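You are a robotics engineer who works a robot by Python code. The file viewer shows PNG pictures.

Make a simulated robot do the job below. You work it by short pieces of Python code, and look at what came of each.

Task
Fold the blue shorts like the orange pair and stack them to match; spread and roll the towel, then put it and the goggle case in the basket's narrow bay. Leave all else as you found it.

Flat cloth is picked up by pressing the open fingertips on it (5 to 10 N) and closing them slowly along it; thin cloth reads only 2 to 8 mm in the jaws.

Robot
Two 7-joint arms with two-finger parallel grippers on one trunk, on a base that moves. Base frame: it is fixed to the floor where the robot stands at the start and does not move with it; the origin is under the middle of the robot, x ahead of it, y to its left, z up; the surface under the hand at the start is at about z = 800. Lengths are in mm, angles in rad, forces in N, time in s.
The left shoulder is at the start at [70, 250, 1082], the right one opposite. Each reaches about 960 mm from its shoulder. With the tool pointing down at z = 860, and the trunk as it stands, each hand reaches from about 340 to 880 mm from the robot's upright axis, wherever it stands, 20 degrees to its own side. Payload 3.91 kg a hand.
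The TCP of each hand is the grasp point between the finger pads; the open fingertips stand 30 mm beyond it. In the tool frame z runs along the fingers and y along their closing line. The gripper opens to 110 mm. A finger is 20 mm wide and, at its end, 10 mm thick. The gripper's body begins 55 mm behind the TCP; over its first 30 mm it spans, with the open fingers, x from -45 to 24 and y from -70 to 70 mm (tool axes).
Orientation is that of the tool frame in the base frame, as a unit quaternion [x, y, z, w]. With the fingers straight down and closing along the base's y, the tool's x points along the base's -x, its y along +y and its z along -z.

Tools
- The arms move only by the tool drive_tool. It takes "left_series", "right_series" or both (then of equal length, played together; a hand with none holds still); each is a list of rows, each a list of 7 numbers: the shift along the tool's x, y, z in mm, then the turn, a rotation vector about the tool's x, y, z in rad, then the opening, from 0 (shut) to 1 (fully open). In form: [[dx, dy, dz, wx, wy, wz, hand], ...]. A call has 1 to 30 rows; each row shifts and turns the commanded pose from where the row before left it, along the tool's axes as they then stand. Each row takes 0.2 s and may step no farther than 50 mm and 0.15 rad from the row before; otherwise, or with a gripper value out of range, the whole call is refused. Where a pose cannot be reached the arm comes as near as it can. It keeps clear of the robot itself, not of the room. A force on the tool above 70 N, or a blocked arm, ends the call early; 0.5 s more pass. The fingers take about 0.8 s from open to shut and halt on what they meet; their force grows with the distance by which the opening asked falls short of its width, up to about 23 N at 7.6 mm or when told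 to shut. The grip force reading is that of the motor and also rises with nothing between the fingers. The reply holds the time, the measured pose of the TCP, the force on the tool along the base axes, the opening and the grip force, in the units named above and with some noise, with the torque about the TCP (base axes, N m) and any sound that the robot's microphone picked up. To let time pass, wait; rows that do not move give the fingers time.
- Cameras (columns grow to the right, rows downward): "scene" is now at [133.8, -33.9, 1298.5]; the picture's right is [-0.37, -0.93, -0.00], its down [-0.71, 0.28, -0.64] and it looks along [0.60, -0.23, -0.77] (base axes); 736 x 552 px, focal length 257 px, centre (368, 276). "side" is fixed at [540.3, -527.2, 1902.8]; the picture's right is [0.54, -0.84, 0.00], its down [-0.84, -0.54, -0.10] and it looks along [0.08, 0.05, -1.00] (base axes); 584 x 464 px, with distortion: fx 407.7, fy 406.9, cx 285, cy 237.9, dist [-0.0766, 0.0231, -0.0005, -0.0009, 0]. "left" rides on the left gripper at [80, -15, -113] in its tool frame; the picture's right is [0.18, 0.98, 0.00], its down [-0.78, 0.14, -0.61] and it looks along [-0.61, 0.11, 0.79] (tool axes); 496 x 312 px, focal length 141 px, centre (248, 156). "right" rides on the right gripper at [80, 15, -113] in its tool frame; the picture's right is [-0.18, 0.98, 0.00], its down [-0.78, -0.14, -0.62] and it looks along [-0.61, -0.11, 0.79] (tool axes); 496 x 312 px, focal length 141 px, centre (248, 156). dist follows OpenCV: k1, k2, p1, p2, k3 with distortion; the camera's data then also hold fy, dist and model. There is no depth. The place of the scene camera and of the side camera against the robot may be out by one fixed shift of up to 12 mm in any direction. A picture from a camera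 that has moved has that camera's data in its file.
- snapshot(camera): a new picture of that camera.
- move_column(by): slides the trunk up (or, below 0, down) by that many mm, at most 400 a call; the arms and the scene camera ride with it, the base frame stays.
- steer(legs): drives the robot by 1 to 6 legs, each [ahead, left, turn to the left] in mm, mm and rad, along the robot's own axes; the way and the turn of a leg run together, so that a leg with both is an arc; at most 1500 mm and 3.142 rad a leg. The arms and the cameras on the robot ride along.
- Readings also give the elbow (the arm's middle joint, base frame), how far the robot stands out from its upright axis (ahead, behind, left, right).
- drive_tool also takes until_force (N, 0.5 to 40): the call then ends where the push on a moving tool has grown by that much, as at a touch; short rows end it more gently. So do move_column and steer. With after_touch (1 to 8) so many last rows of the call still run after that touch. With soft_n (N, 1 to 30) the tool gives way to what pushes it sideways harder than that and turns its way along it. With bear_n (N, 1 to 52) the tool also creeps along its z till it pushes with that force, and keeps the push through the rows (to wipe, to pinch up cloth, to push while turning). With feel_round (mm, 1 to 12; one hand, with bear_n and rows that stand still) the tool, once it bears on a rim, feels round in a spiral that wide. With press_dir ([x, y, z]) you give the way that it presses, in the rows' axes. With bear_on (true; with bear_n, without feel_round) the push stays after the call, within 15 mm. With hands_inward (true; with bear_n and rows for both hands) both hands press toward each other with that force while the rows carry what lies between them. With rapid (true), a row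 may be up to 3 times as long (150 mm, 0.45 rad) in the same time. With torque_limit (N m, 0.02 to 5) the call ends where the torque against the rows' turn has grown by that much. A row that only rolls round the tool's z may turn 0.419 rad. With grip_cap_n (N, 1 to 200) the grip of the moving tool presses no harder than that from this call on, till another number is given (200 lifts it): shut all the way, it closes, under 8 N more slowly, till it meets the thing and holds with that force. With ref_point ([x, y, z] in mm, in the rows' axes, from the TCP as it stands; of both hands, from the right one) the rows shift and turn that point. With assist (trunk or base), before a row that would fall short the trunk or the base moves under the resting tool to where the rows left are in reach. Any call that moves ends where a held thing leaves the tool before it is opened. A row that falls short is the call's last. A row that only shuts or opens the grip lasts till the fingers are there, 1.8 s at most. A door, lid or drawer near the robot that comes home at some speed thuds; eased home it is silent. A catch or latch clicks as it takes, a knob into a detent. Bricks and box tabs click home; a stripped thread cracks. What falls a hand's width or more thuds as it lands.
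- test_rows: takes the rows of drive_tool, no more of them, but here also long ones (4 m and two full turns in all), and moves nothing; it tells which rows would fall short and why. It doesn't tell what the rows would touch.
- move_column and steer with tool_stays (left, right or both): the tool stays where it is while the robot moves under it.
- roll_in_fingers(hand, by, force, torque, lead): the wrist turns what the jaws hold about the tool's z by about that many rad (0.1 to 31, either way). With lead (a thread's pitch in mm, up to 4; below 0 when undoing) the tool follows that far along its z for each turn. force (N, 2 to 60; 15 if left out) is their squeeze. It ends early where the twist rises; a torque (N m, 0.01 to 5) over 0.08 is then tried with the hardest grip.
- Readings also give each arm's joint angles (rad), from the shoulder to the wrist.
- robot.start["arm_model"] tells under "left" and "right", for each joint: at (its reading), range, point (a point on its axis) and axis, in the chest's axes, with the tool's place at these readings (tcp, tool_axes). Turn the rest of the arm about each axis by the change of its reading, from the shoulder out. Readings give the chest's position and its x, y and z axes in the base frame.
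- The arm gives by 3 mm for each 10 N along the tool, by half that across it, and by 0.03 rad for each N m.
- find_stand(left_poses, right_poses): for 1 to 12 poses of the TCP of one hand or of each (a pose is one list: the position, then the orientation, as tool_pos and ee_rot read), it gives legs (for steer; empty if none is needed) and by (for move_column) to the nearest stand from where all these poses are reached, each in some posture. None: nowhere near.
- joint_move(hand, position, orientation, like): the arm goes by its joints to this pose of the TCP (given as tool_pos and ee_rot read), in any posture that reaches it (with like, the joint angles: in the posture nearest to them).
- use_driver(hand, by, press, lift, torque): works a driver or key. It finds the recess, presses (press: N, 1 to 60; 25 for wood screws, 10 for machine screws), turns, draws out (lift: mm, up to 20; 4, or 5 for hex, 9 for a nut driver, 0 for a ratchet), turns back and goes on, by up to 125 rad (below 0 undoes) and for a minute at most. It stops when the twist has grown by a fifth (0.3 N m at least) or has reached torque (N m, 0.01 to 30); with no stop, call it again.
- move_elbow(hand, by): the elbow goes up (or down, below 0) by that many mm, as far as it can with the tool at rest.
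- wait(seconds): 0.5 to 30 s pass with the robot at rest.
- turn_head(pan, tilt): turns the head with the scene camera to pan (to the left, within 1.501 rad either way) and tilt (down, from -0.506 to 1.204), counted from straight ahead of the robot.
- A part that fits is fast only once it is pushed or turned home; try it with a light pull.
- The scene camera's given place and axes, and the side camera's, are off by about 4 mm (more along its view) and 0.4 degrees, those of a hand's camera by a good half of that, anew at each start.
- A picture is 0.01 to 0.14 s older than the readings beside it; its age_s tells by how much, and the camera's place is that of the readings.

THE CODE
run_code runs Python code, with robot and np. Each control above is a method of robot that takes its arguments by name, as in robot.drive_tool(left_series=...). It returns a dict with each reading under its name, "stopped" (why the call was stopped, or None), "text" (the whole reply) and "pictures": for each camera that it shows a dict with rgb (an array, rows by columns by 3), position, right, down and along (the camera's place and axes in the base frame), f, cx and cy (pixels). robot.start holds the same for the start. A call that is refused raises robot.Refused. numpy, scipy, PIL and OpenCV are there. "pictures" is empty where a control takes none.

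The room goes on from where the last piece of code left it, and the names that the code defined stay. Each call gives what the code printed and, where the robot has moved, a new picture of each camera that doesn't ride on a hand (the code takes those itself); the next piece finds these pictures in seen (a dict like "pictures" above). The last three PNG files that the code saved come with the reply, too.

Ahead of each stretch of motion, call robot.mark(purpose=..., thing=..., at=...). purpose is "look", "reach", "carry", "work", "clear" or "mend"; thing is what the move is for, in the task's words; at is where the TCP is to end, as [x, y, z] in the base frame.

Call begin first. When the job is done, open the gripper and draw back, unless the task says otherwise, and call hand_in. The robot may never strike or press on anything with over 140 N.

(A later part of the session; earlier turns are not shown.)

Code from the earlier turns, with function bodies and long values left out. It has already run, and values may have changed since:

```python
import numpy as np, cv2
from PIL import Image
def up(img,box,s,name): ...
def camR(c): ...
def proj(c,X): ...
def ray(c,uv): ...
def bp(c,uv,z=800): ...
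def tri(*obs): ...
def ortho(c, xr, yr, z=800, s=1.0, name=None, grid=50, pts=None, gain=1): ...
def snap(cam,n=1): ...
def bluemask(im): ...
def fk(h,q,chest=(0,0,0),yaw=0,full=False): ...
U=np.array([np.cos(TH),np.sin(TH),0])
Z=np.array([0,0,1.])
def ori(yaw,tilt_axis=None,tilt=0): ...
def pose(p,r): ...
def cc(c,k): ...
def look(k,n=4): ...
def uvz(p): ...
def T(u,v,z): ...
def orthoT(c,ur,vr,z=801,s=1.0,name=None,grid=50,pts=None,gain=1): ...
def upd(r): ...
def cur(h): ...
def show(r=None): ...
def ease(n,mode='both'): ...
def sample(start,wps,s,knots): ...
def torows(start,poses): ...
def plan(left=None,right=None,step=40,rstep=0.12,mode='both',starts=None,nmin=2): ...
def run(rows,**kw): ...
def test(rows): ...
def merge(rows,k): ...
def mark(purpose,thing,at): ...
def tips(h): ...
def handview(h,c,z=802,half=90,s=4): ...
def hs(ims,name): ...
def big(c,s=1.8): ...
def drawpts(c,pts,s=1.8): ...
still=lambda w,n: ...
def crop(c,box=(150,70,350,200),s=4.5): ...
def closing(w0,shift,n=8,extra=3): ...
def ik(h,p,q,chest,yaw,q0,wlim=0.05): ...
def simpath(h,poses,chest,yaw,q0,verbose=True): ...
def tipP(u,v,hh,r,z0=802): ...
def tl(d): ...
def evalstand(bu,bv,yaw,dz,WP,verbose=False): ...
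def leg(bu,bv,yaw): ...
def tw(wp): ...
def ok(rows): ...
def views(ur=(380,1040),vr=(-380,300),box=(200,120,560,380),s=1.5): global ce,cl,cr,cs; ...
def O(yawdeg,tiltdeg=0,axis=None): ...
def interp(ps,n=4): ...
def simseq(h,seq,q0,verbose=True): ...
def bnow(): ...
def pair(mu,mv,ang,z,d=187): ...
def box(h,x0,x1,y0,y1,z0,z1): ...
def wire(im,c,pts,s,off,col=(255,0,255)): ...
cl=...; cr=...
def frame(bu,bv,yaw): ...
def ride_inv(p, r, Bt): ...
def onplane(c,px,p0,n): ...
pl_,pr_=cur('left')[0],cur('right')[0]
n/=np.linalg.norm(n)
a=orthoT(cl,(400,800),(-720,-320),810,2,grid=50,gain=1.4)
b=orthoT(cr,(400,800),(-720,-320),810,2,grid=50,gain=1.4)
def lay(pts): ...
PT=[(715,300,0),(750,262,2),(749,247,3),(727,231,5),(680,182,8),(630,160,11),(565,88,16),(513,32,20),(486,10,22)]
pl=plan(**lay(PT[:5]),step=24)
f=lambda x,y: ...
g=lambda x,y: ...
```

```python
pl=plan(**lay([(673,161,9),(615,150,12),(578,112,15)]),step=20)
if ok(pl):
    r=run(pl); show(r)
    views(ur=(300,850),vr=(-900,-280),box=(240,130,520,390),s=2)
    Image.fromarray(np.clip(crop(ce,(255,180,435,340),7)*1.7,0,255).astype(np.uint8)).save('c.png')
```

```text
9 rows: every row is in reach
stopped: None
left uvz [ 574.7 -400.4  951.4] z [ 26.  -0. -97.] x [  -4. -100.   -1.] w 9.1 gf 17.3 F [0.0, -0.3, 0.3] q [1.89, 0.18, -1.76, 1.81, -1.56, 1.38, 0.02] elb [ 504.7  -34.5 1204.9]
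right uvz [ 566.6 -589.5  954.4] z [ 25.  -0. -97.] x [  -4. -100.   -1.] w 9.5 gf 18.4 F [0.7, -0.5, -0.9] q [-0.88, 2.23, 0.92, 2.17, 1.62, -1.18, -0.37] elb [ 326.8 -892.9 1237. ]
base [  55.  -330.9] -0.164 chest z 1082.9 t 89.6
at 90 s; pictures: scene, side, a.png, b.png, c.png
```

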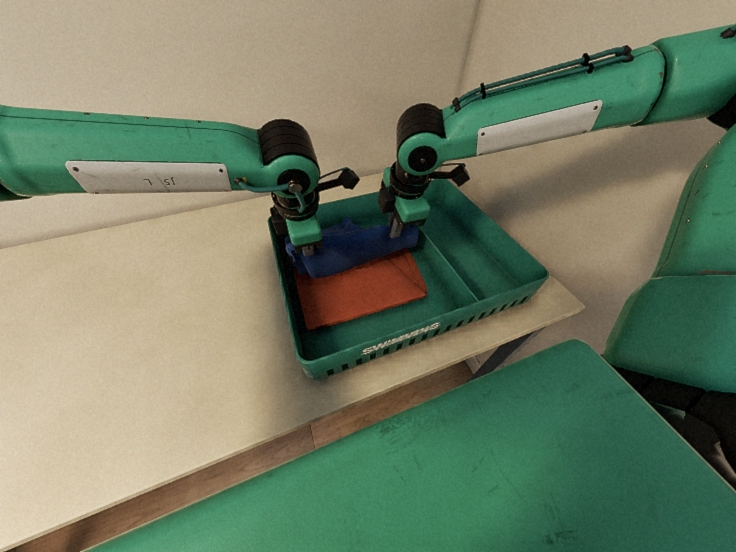

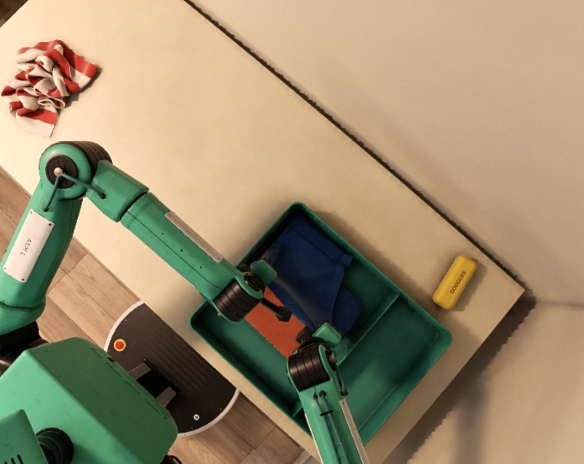

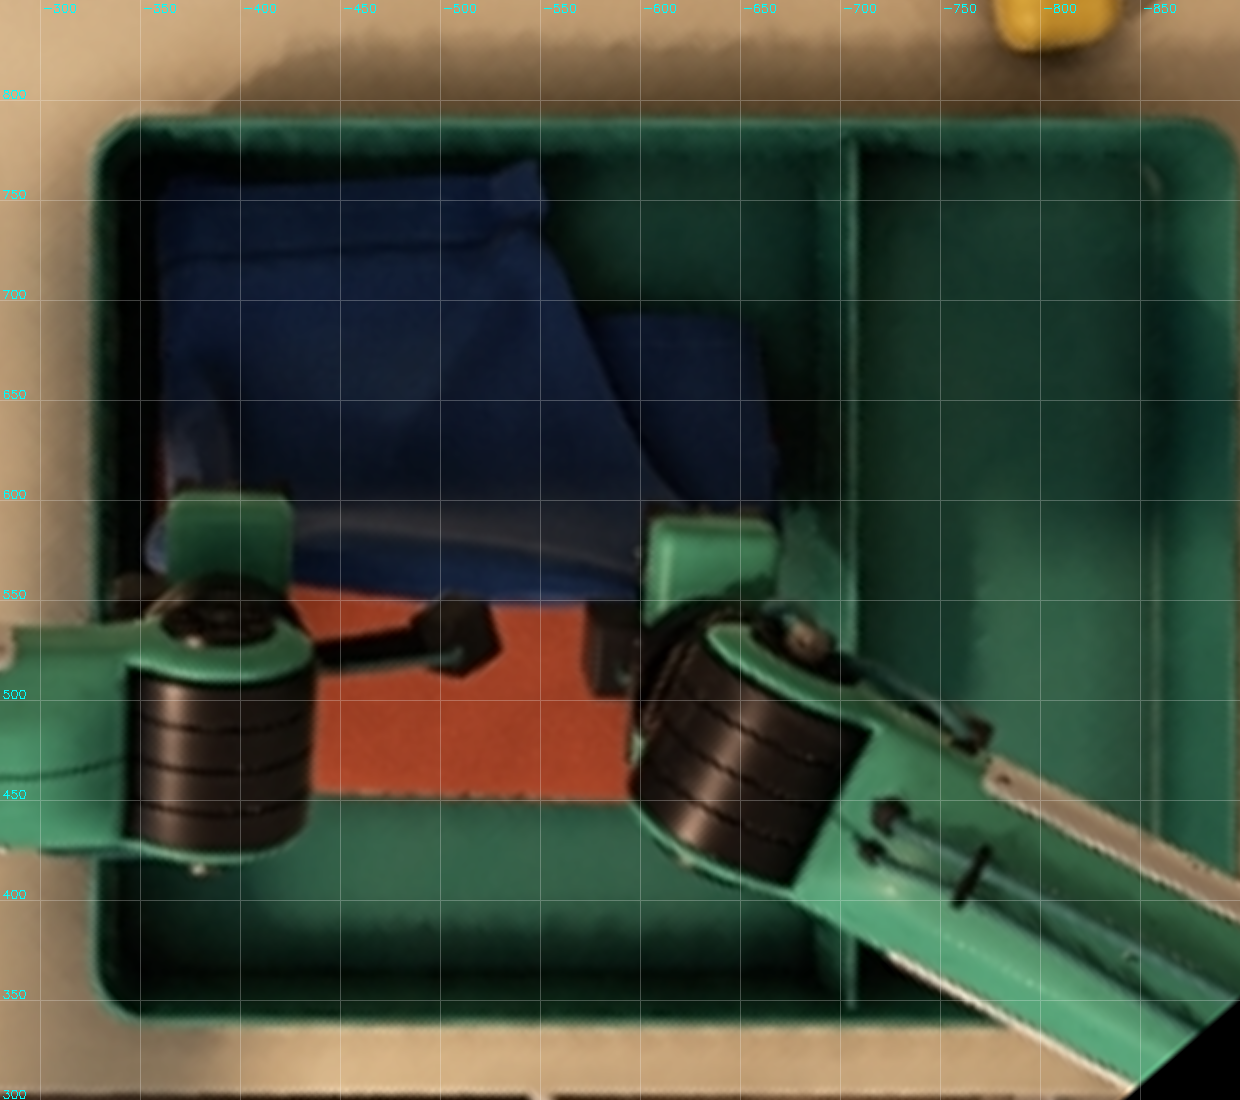

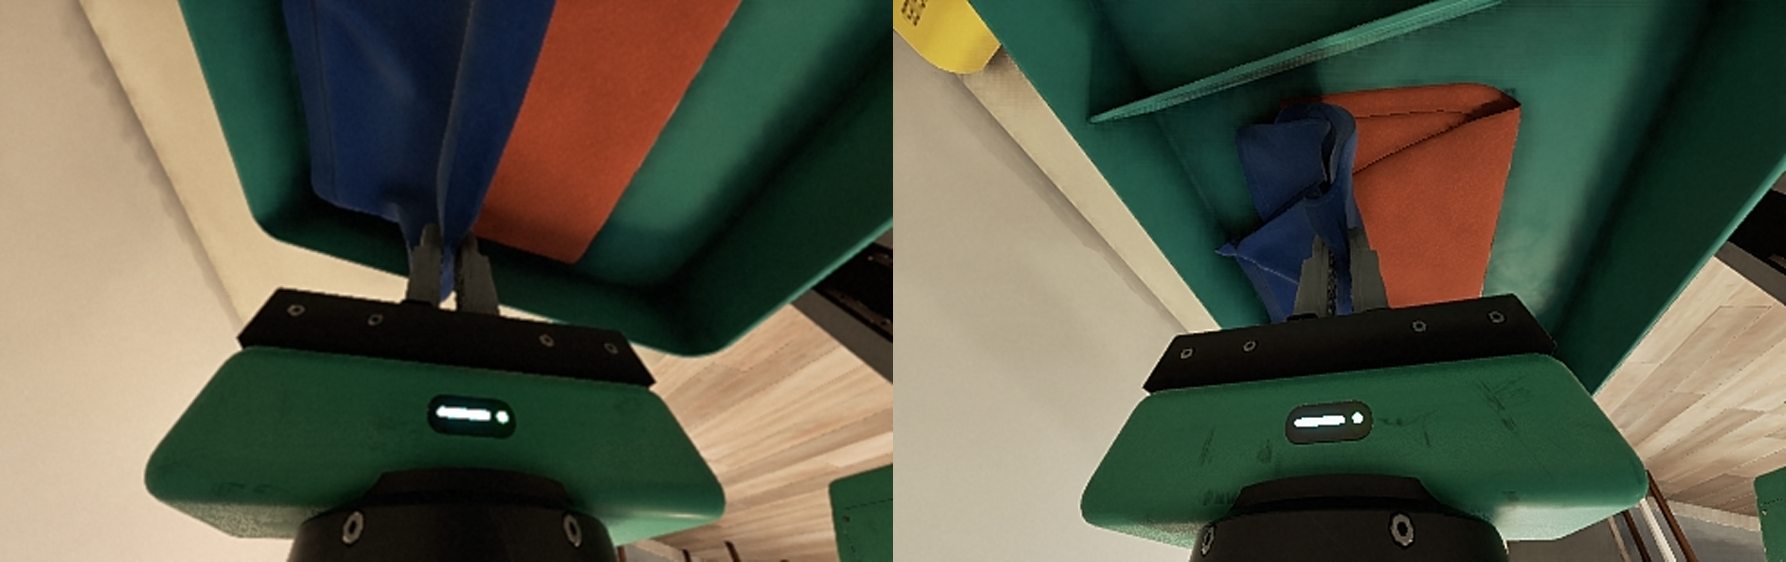

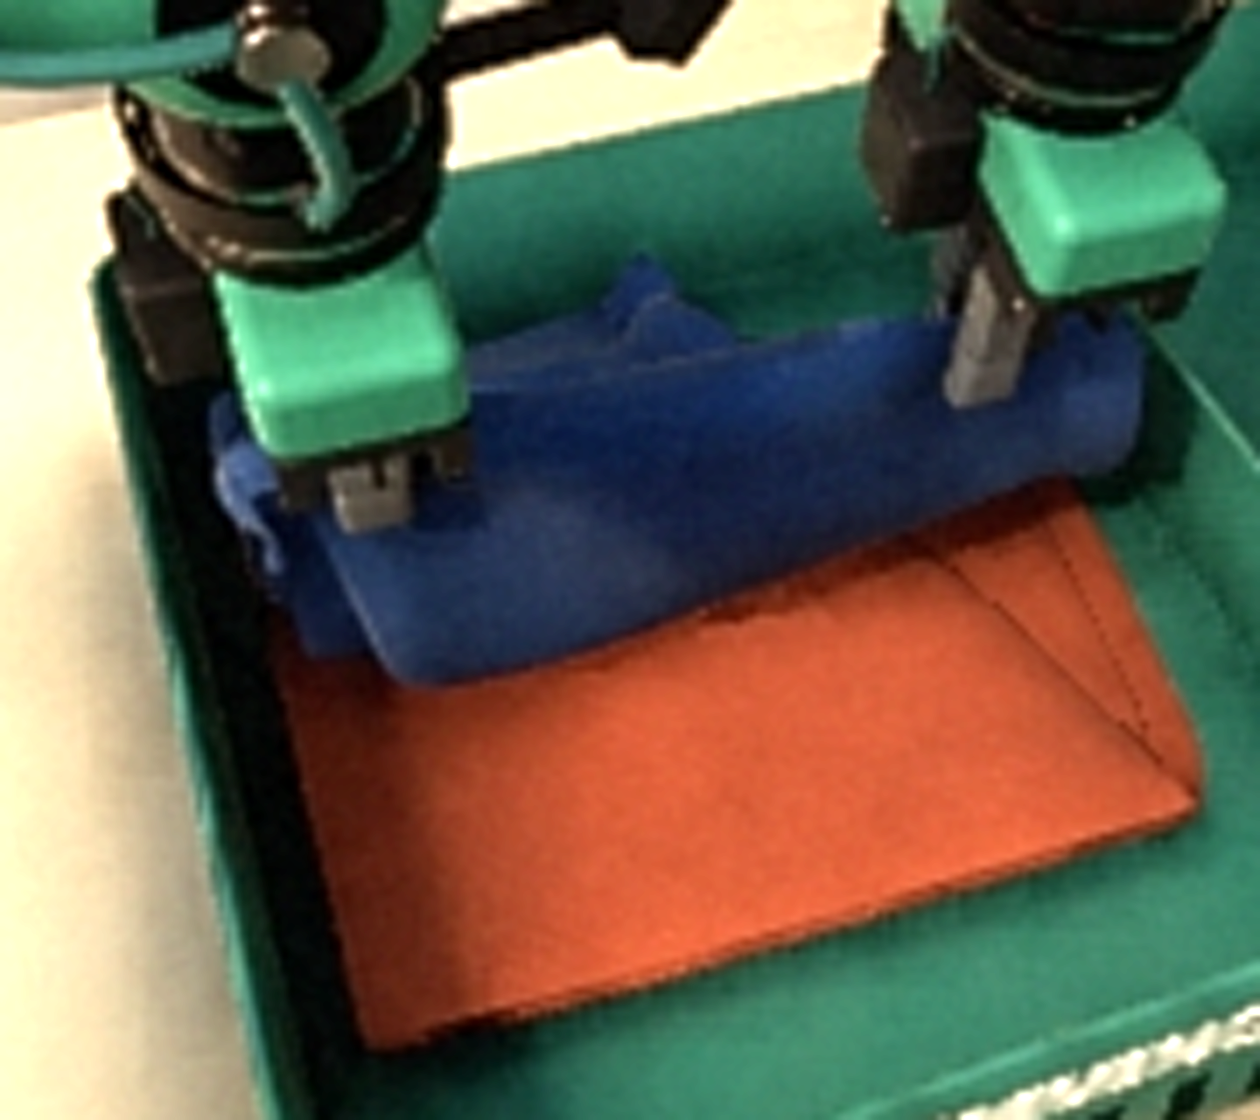

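```python
for tilt in (30,26,22):
    pl=plan(**lay([(535,72,19),(497,40,tilt-4),(483,17,tilt)]),step=22)
    if ok(pl): break
r=run(pl); show(r)
views(ur=(300,850),vr=(-900,-280),box=(240,130,520,390),s=2)
Image.fromarray(np.clip(crop(ce,(255,200,455,370),7)*1.7,0,255).astype(np.uint8)).save('c.png')
```

```text
9 rows: right hand would fall short: row 7, 8, 9 (row 7: joint 4 at its end (1 is at the shoulder); short by 15.0 mm and 0.035 rad; the last pose is in reach with the trunk moved by 100.0 mm; with assist the robot looks for a place from which the rows are in reach)
9 rows: right hand would fall short: row 8 (row 8: joint 4 at its end (1 is at the shoulder); short by 14.0 mm and 0.035 rad; the last pose is in reach with the trunk moved by 50.0 mm; with assist the robot looks for a place from which the rows are in reach)
8 rows: every row is in reach
stopped: None
left uvz [ 475.9 -397.   856.9] z [ 38.   0. -92.] x [  -4. -100.   -2.] w 9.7 gf 19.1 F [0.0, 1.1, 9.2] q [1.82, 0.08, -1.92, 2.1, -1.88, 1.35, 0.48] elb [ 515.1  -75.4 1178.1]
right uvz [ 469.2 -585.8  859.8] z [ 38.   0. -92.] x [  -4. -100.   -2.] w 10.3 gf 19.4 F [2.8, -1.3, 8.1] q [-0.89, 2.24, 0.6, 2.52, 1.02, -1.01, 0.16] elb [ 329.8 -893.4 1233.1]
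base [  55.  -330.8] -0.163 chest z 1083.9 t 91.8
at 95 s; pictures: scene, side, a.png, b.png, c.png
```

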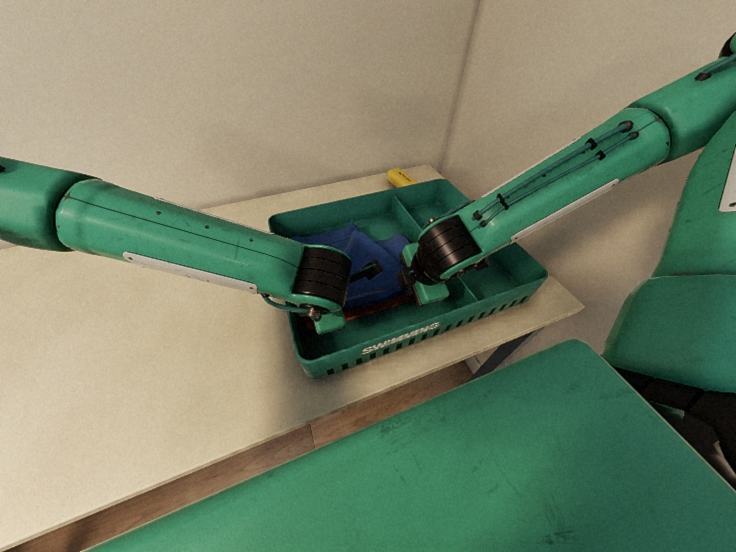

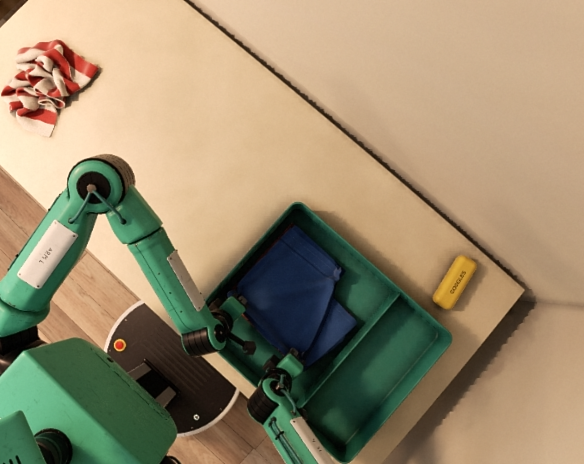

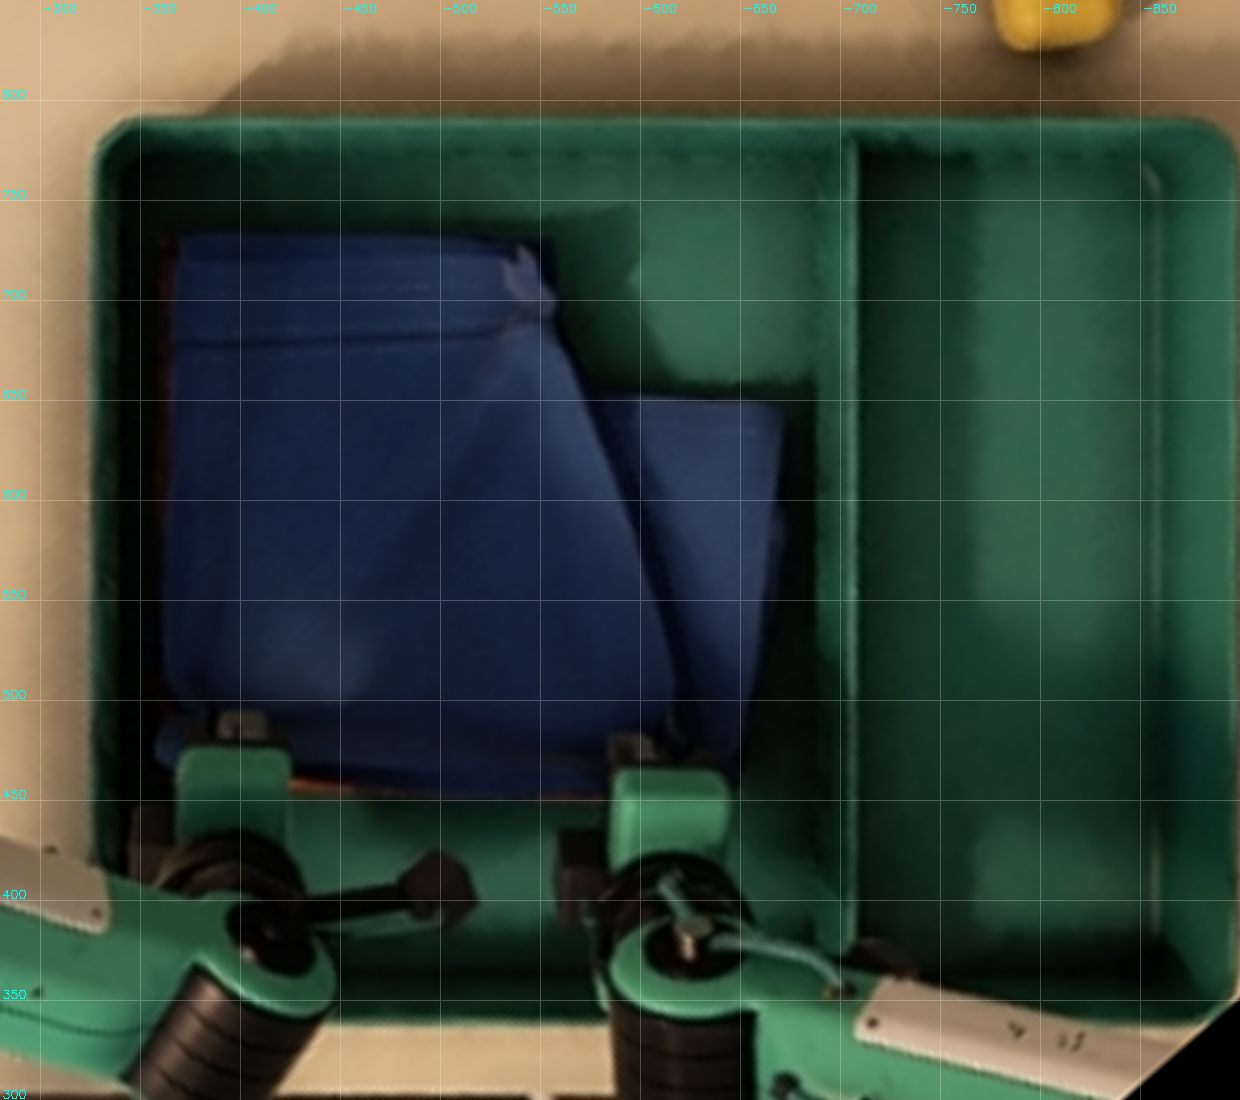

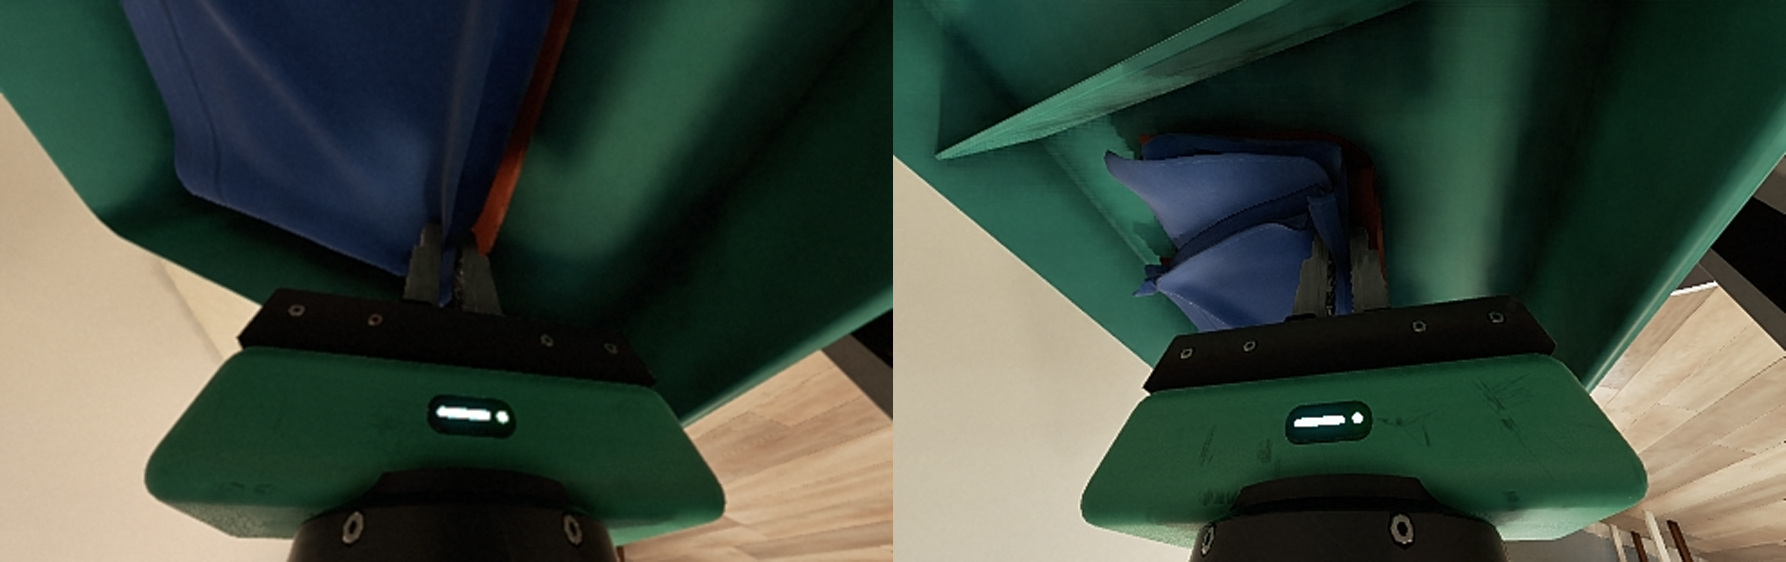

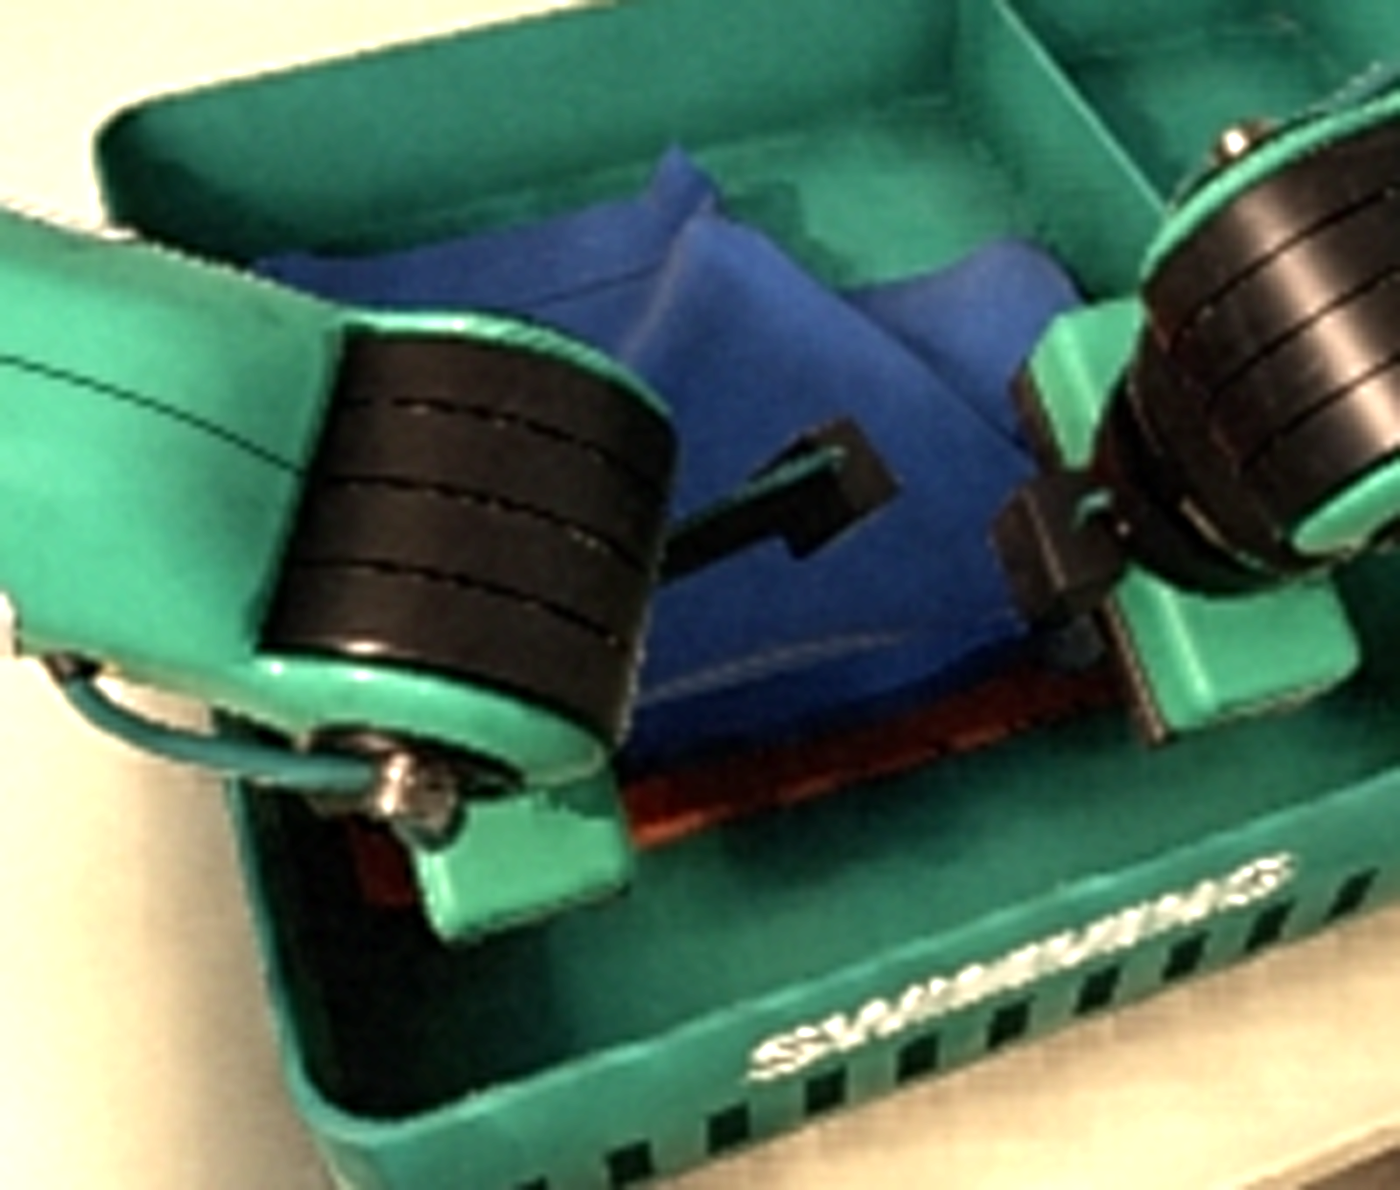

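```python
mark('clear','blue shorts',T(470,-400,965))
L0=cur('left');R0=cur('right')
def rel(c0): return [(c0[0]+T(0,0,7),c0[1],26),(c0[0]+T(-2,0,16),c0[1],42),(c0[0]+T(-8,0,50),O(87.5,-13),46),(c0[0]+T(5,0,110),O(87.5,-4),50)]
pl=plan(left=rel(L0),right=rel(R0),step=14,starts={'left':(L0[0],L0[1],12),'right':(R0[0],R0[1],12)})
if ok(pl):
    r=run(pl); show(r)
    views(ur=(300,850),vr=(-900,-280),box=(240,130,520,390),s=2)
    Image.fromarray(np.clip(crop(ce,(255,200,455,370),7)*1.7,0,255).astype(np.uint8)).save('c.png')
```

```text
10 rows: right hand would fall short: row 2 (row 2: joint 4 at its end (1 is at the shoulder); short by 10.0 mm and 0.0 rad; another posture of the arm reaches the last pose; with assist the robot looks for a place from which the rows are in reach)
at 95 s; pictures: scene, side
```

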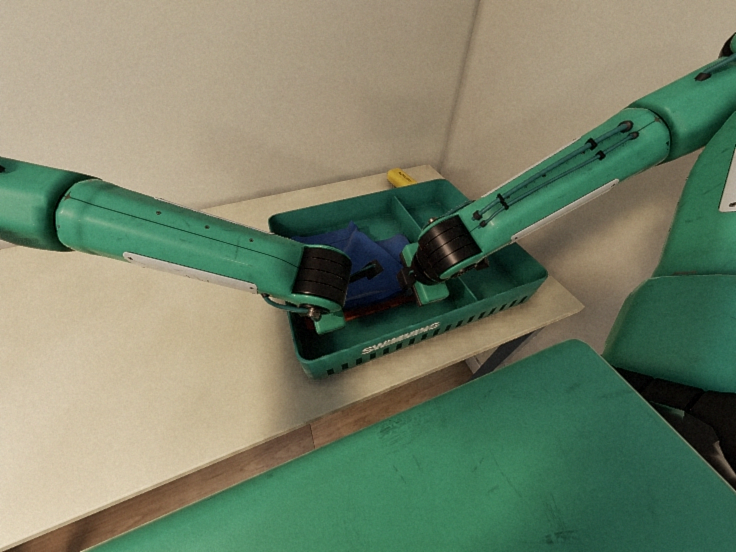

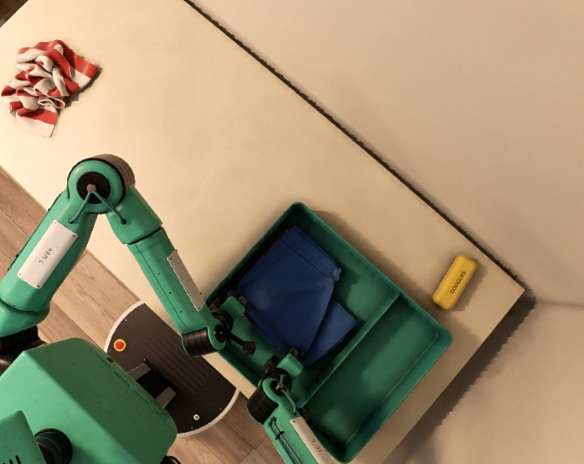

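```python
def rel(c0): return [(c0[0]+T(1,0,7),O(87.5,-19),28),(c0[0]+T(1,0,17),O(87.5,-15),44),(c0[0]+T(-2,0,50),O(87.5,-7),46),(c0[0]+T(10,0,110),O(87.5,0),50)]
pl=plan(left=rel(L0),right=rel(R0),step=14,rstep=0.05,starts={'left':(L0[0],L0[1],12),'right':(R0[0],R0[1],12)})
print(np.round([x[6]*110 for x in pl['left_series']]))
if ok(pl):
    r=run(pl); show(r)
    views(ur=(300,850),vr=(-900,-280),box=(240,130,520,390),s=2)
    Image.fromarray(np.clip(crop(ce,(255,200,455,370),7)*1.7,0,255).astype(np.uint8)).save('c.png')
```

```text
[15. 22. 35. 44. 45. 46. 46. 47. 48. 49. 50. 50.]
12 rows: every row is in reach
stopped: None
left uvz [ 487.  -397.2  963.1] z [  -0.    0. -100.] x [  -4. -100.   -0.] w 50.3 gf 0.0 F [0.0, 0.0, 0.8] q [1.87, 0.2, -1.67, 1.91, -1.31, 1.44, 0.07] elb [ 506.7  -29.  1197.8]
right uvz [ 477.7 -586.7  967.5] z [  -0.    0. -100.] x [  -5. -100.   -0.] w 49.9 gf 0.0 F [0.1, 0.0, 0.1] q [-0.65, 2.28, 0.72, 2.28, 1.97, -1.19, -0.45] elb [ 294.6 -881.7 1291.2]
base [  55.  -330.9] -0.164 chest z 1084.3 t 102.4
at 102 s; pictures: scene, side, a.png, b.png, c.png
```

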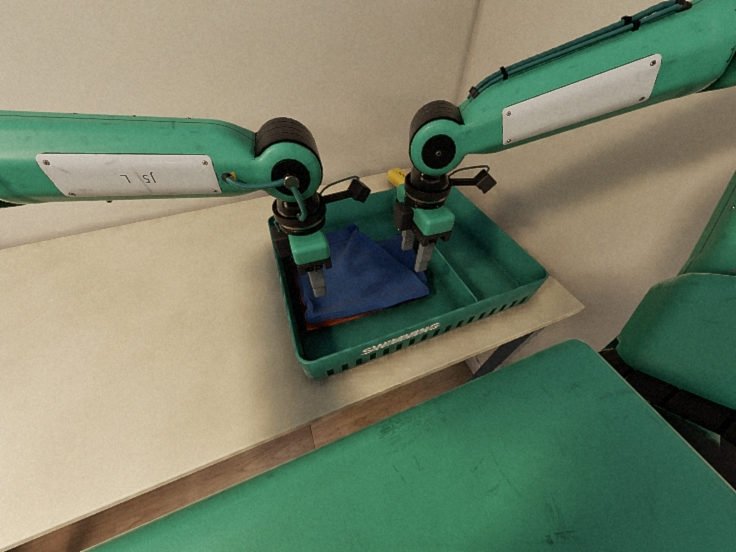

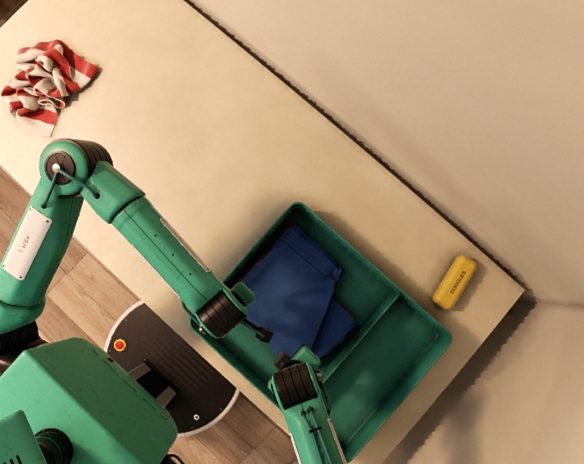

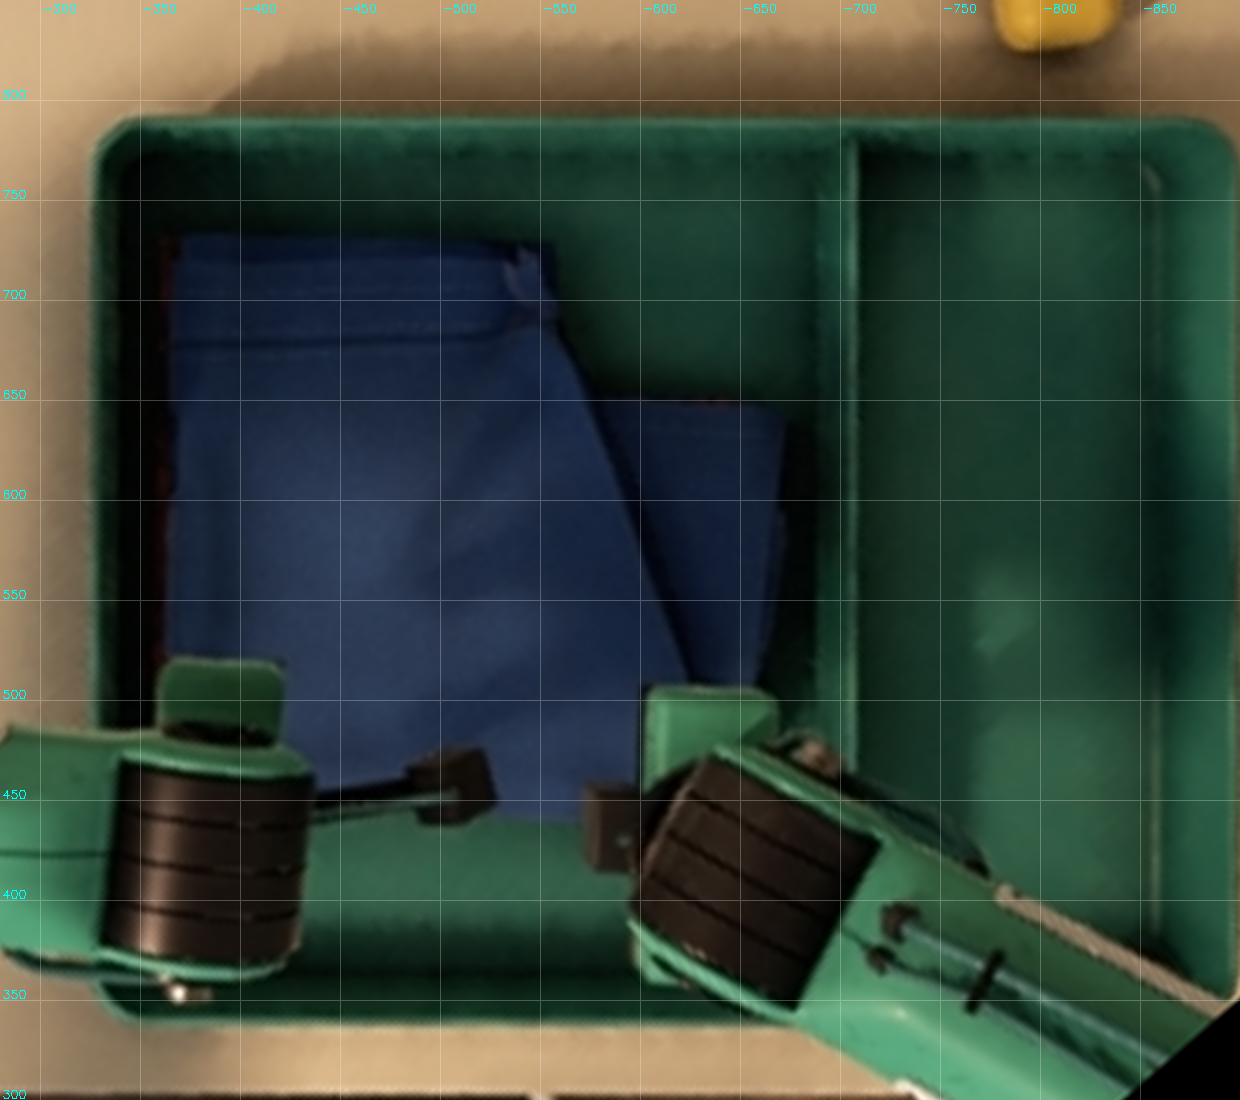

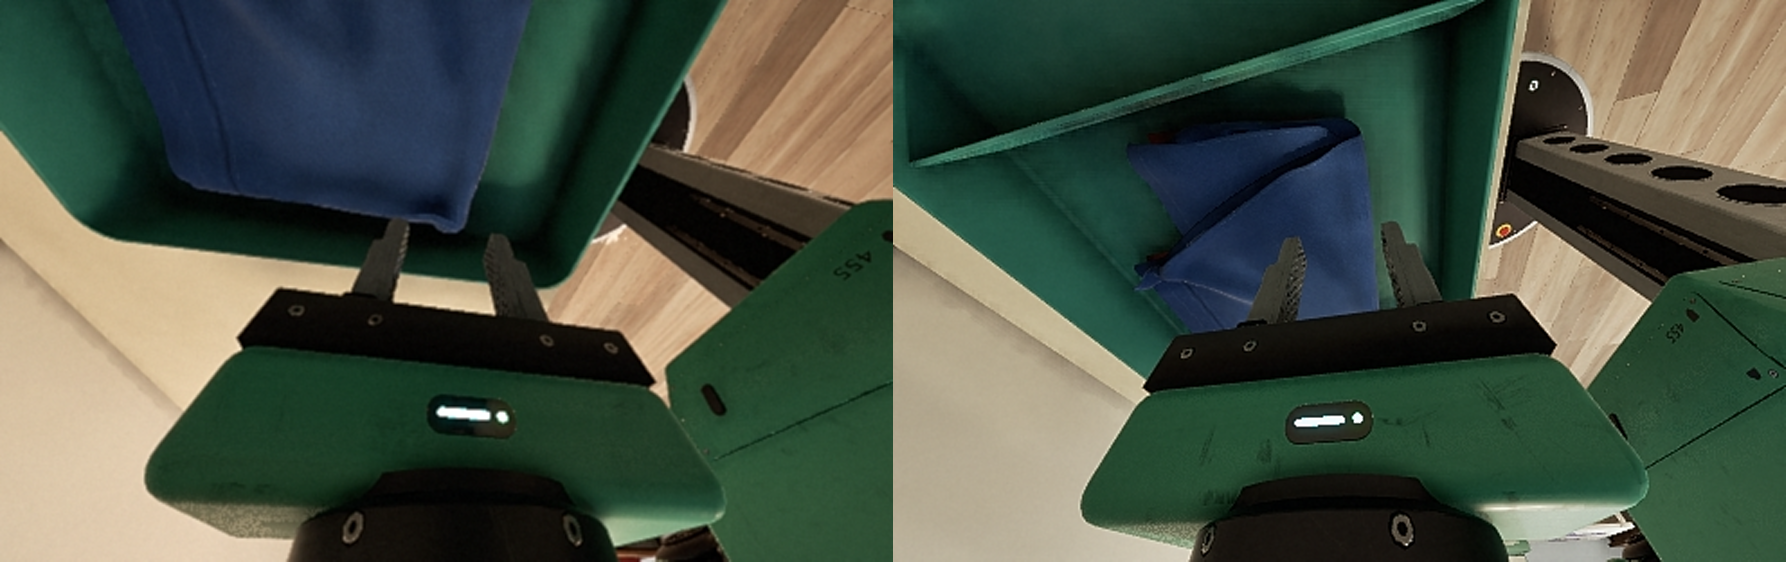

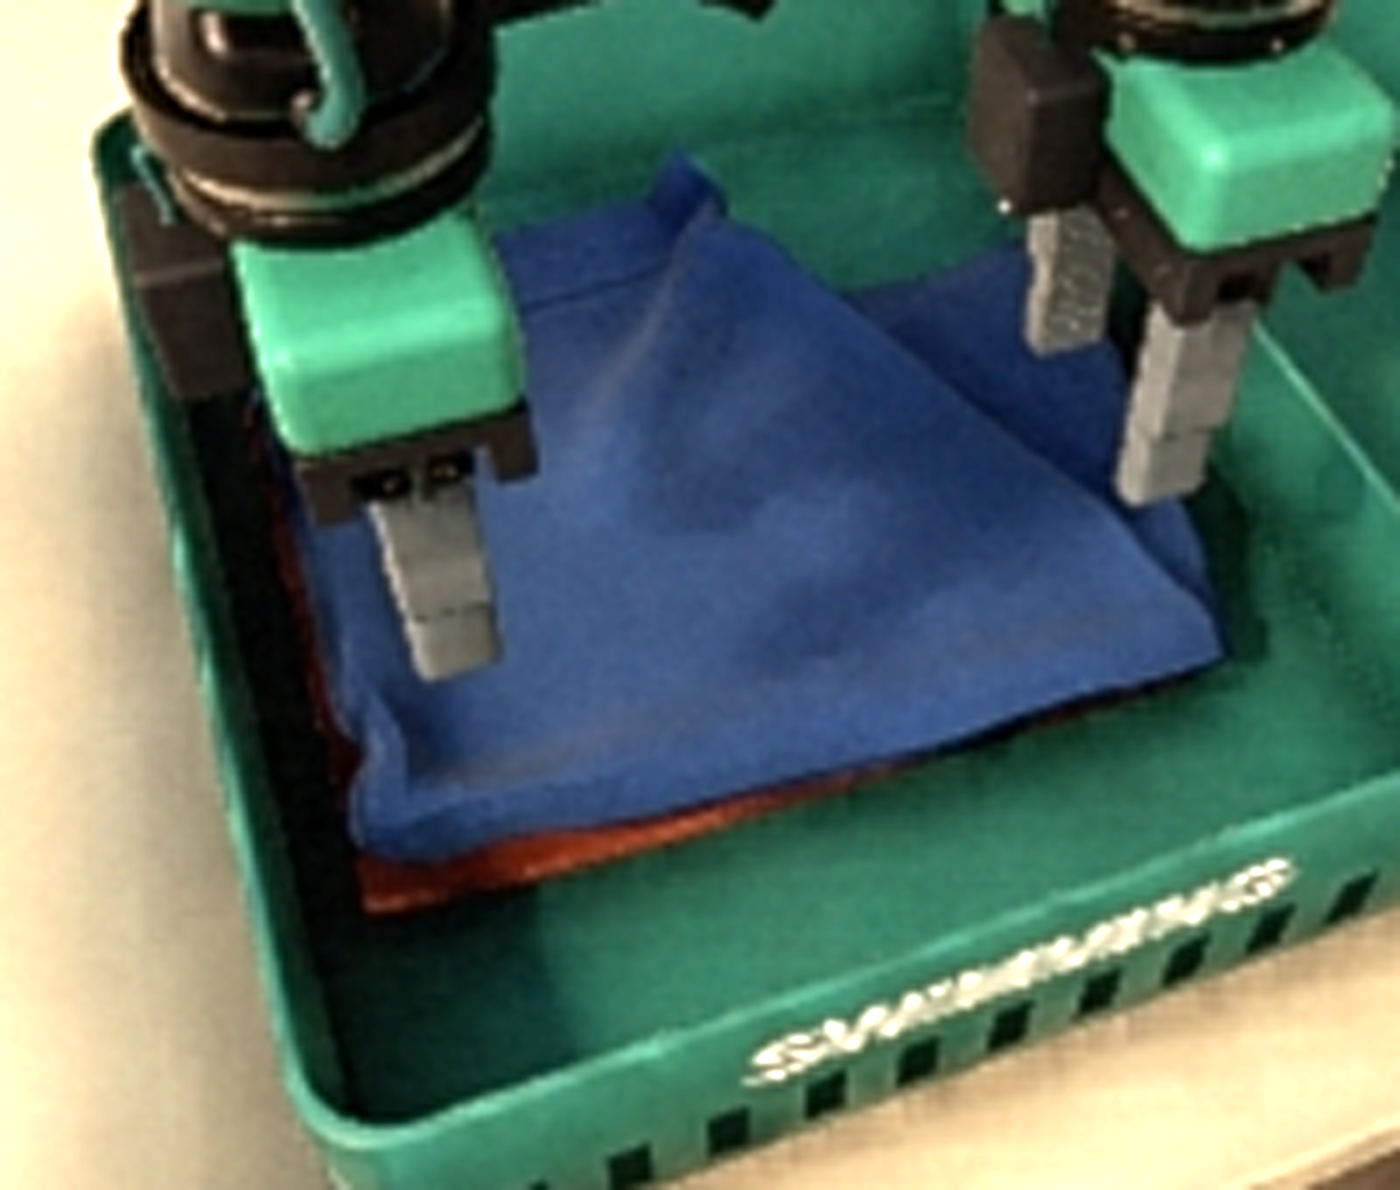

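```python
X,e=tri((ce,(351.7,221.4)),(cr,g(1140,289))); print(uvz(X),e)
X,e=tri((ce,(351.7,221.4)),(cr,g(1136,268))); print(uvz(X),e)
hs([np.clip(crop(cr,(115,110,195,190),9)*2.0,0,255).astype(np.uint8),np.clip(crop(ce,(330,205,390,265),12)*2.0,0,255).astype(np.uint8)],'a.png')
cs=look('side',8)
orthoT(cs,(400,760),(280,660),815,3.5,'b.png',grid=50)
up(cs['rgb'],(0,30,110,145),11,'c.png')
```

```text
[ 710.3 -542.   863. ] [array([-0.2, -0.7]), array([ 1. , -0.6])]
[ 735.3 -551.5  834.6] [array([0.5, 1.5]), array([-2. ,  1.3])]
at 102 s; pictures: a.png, b.png, c.png
```

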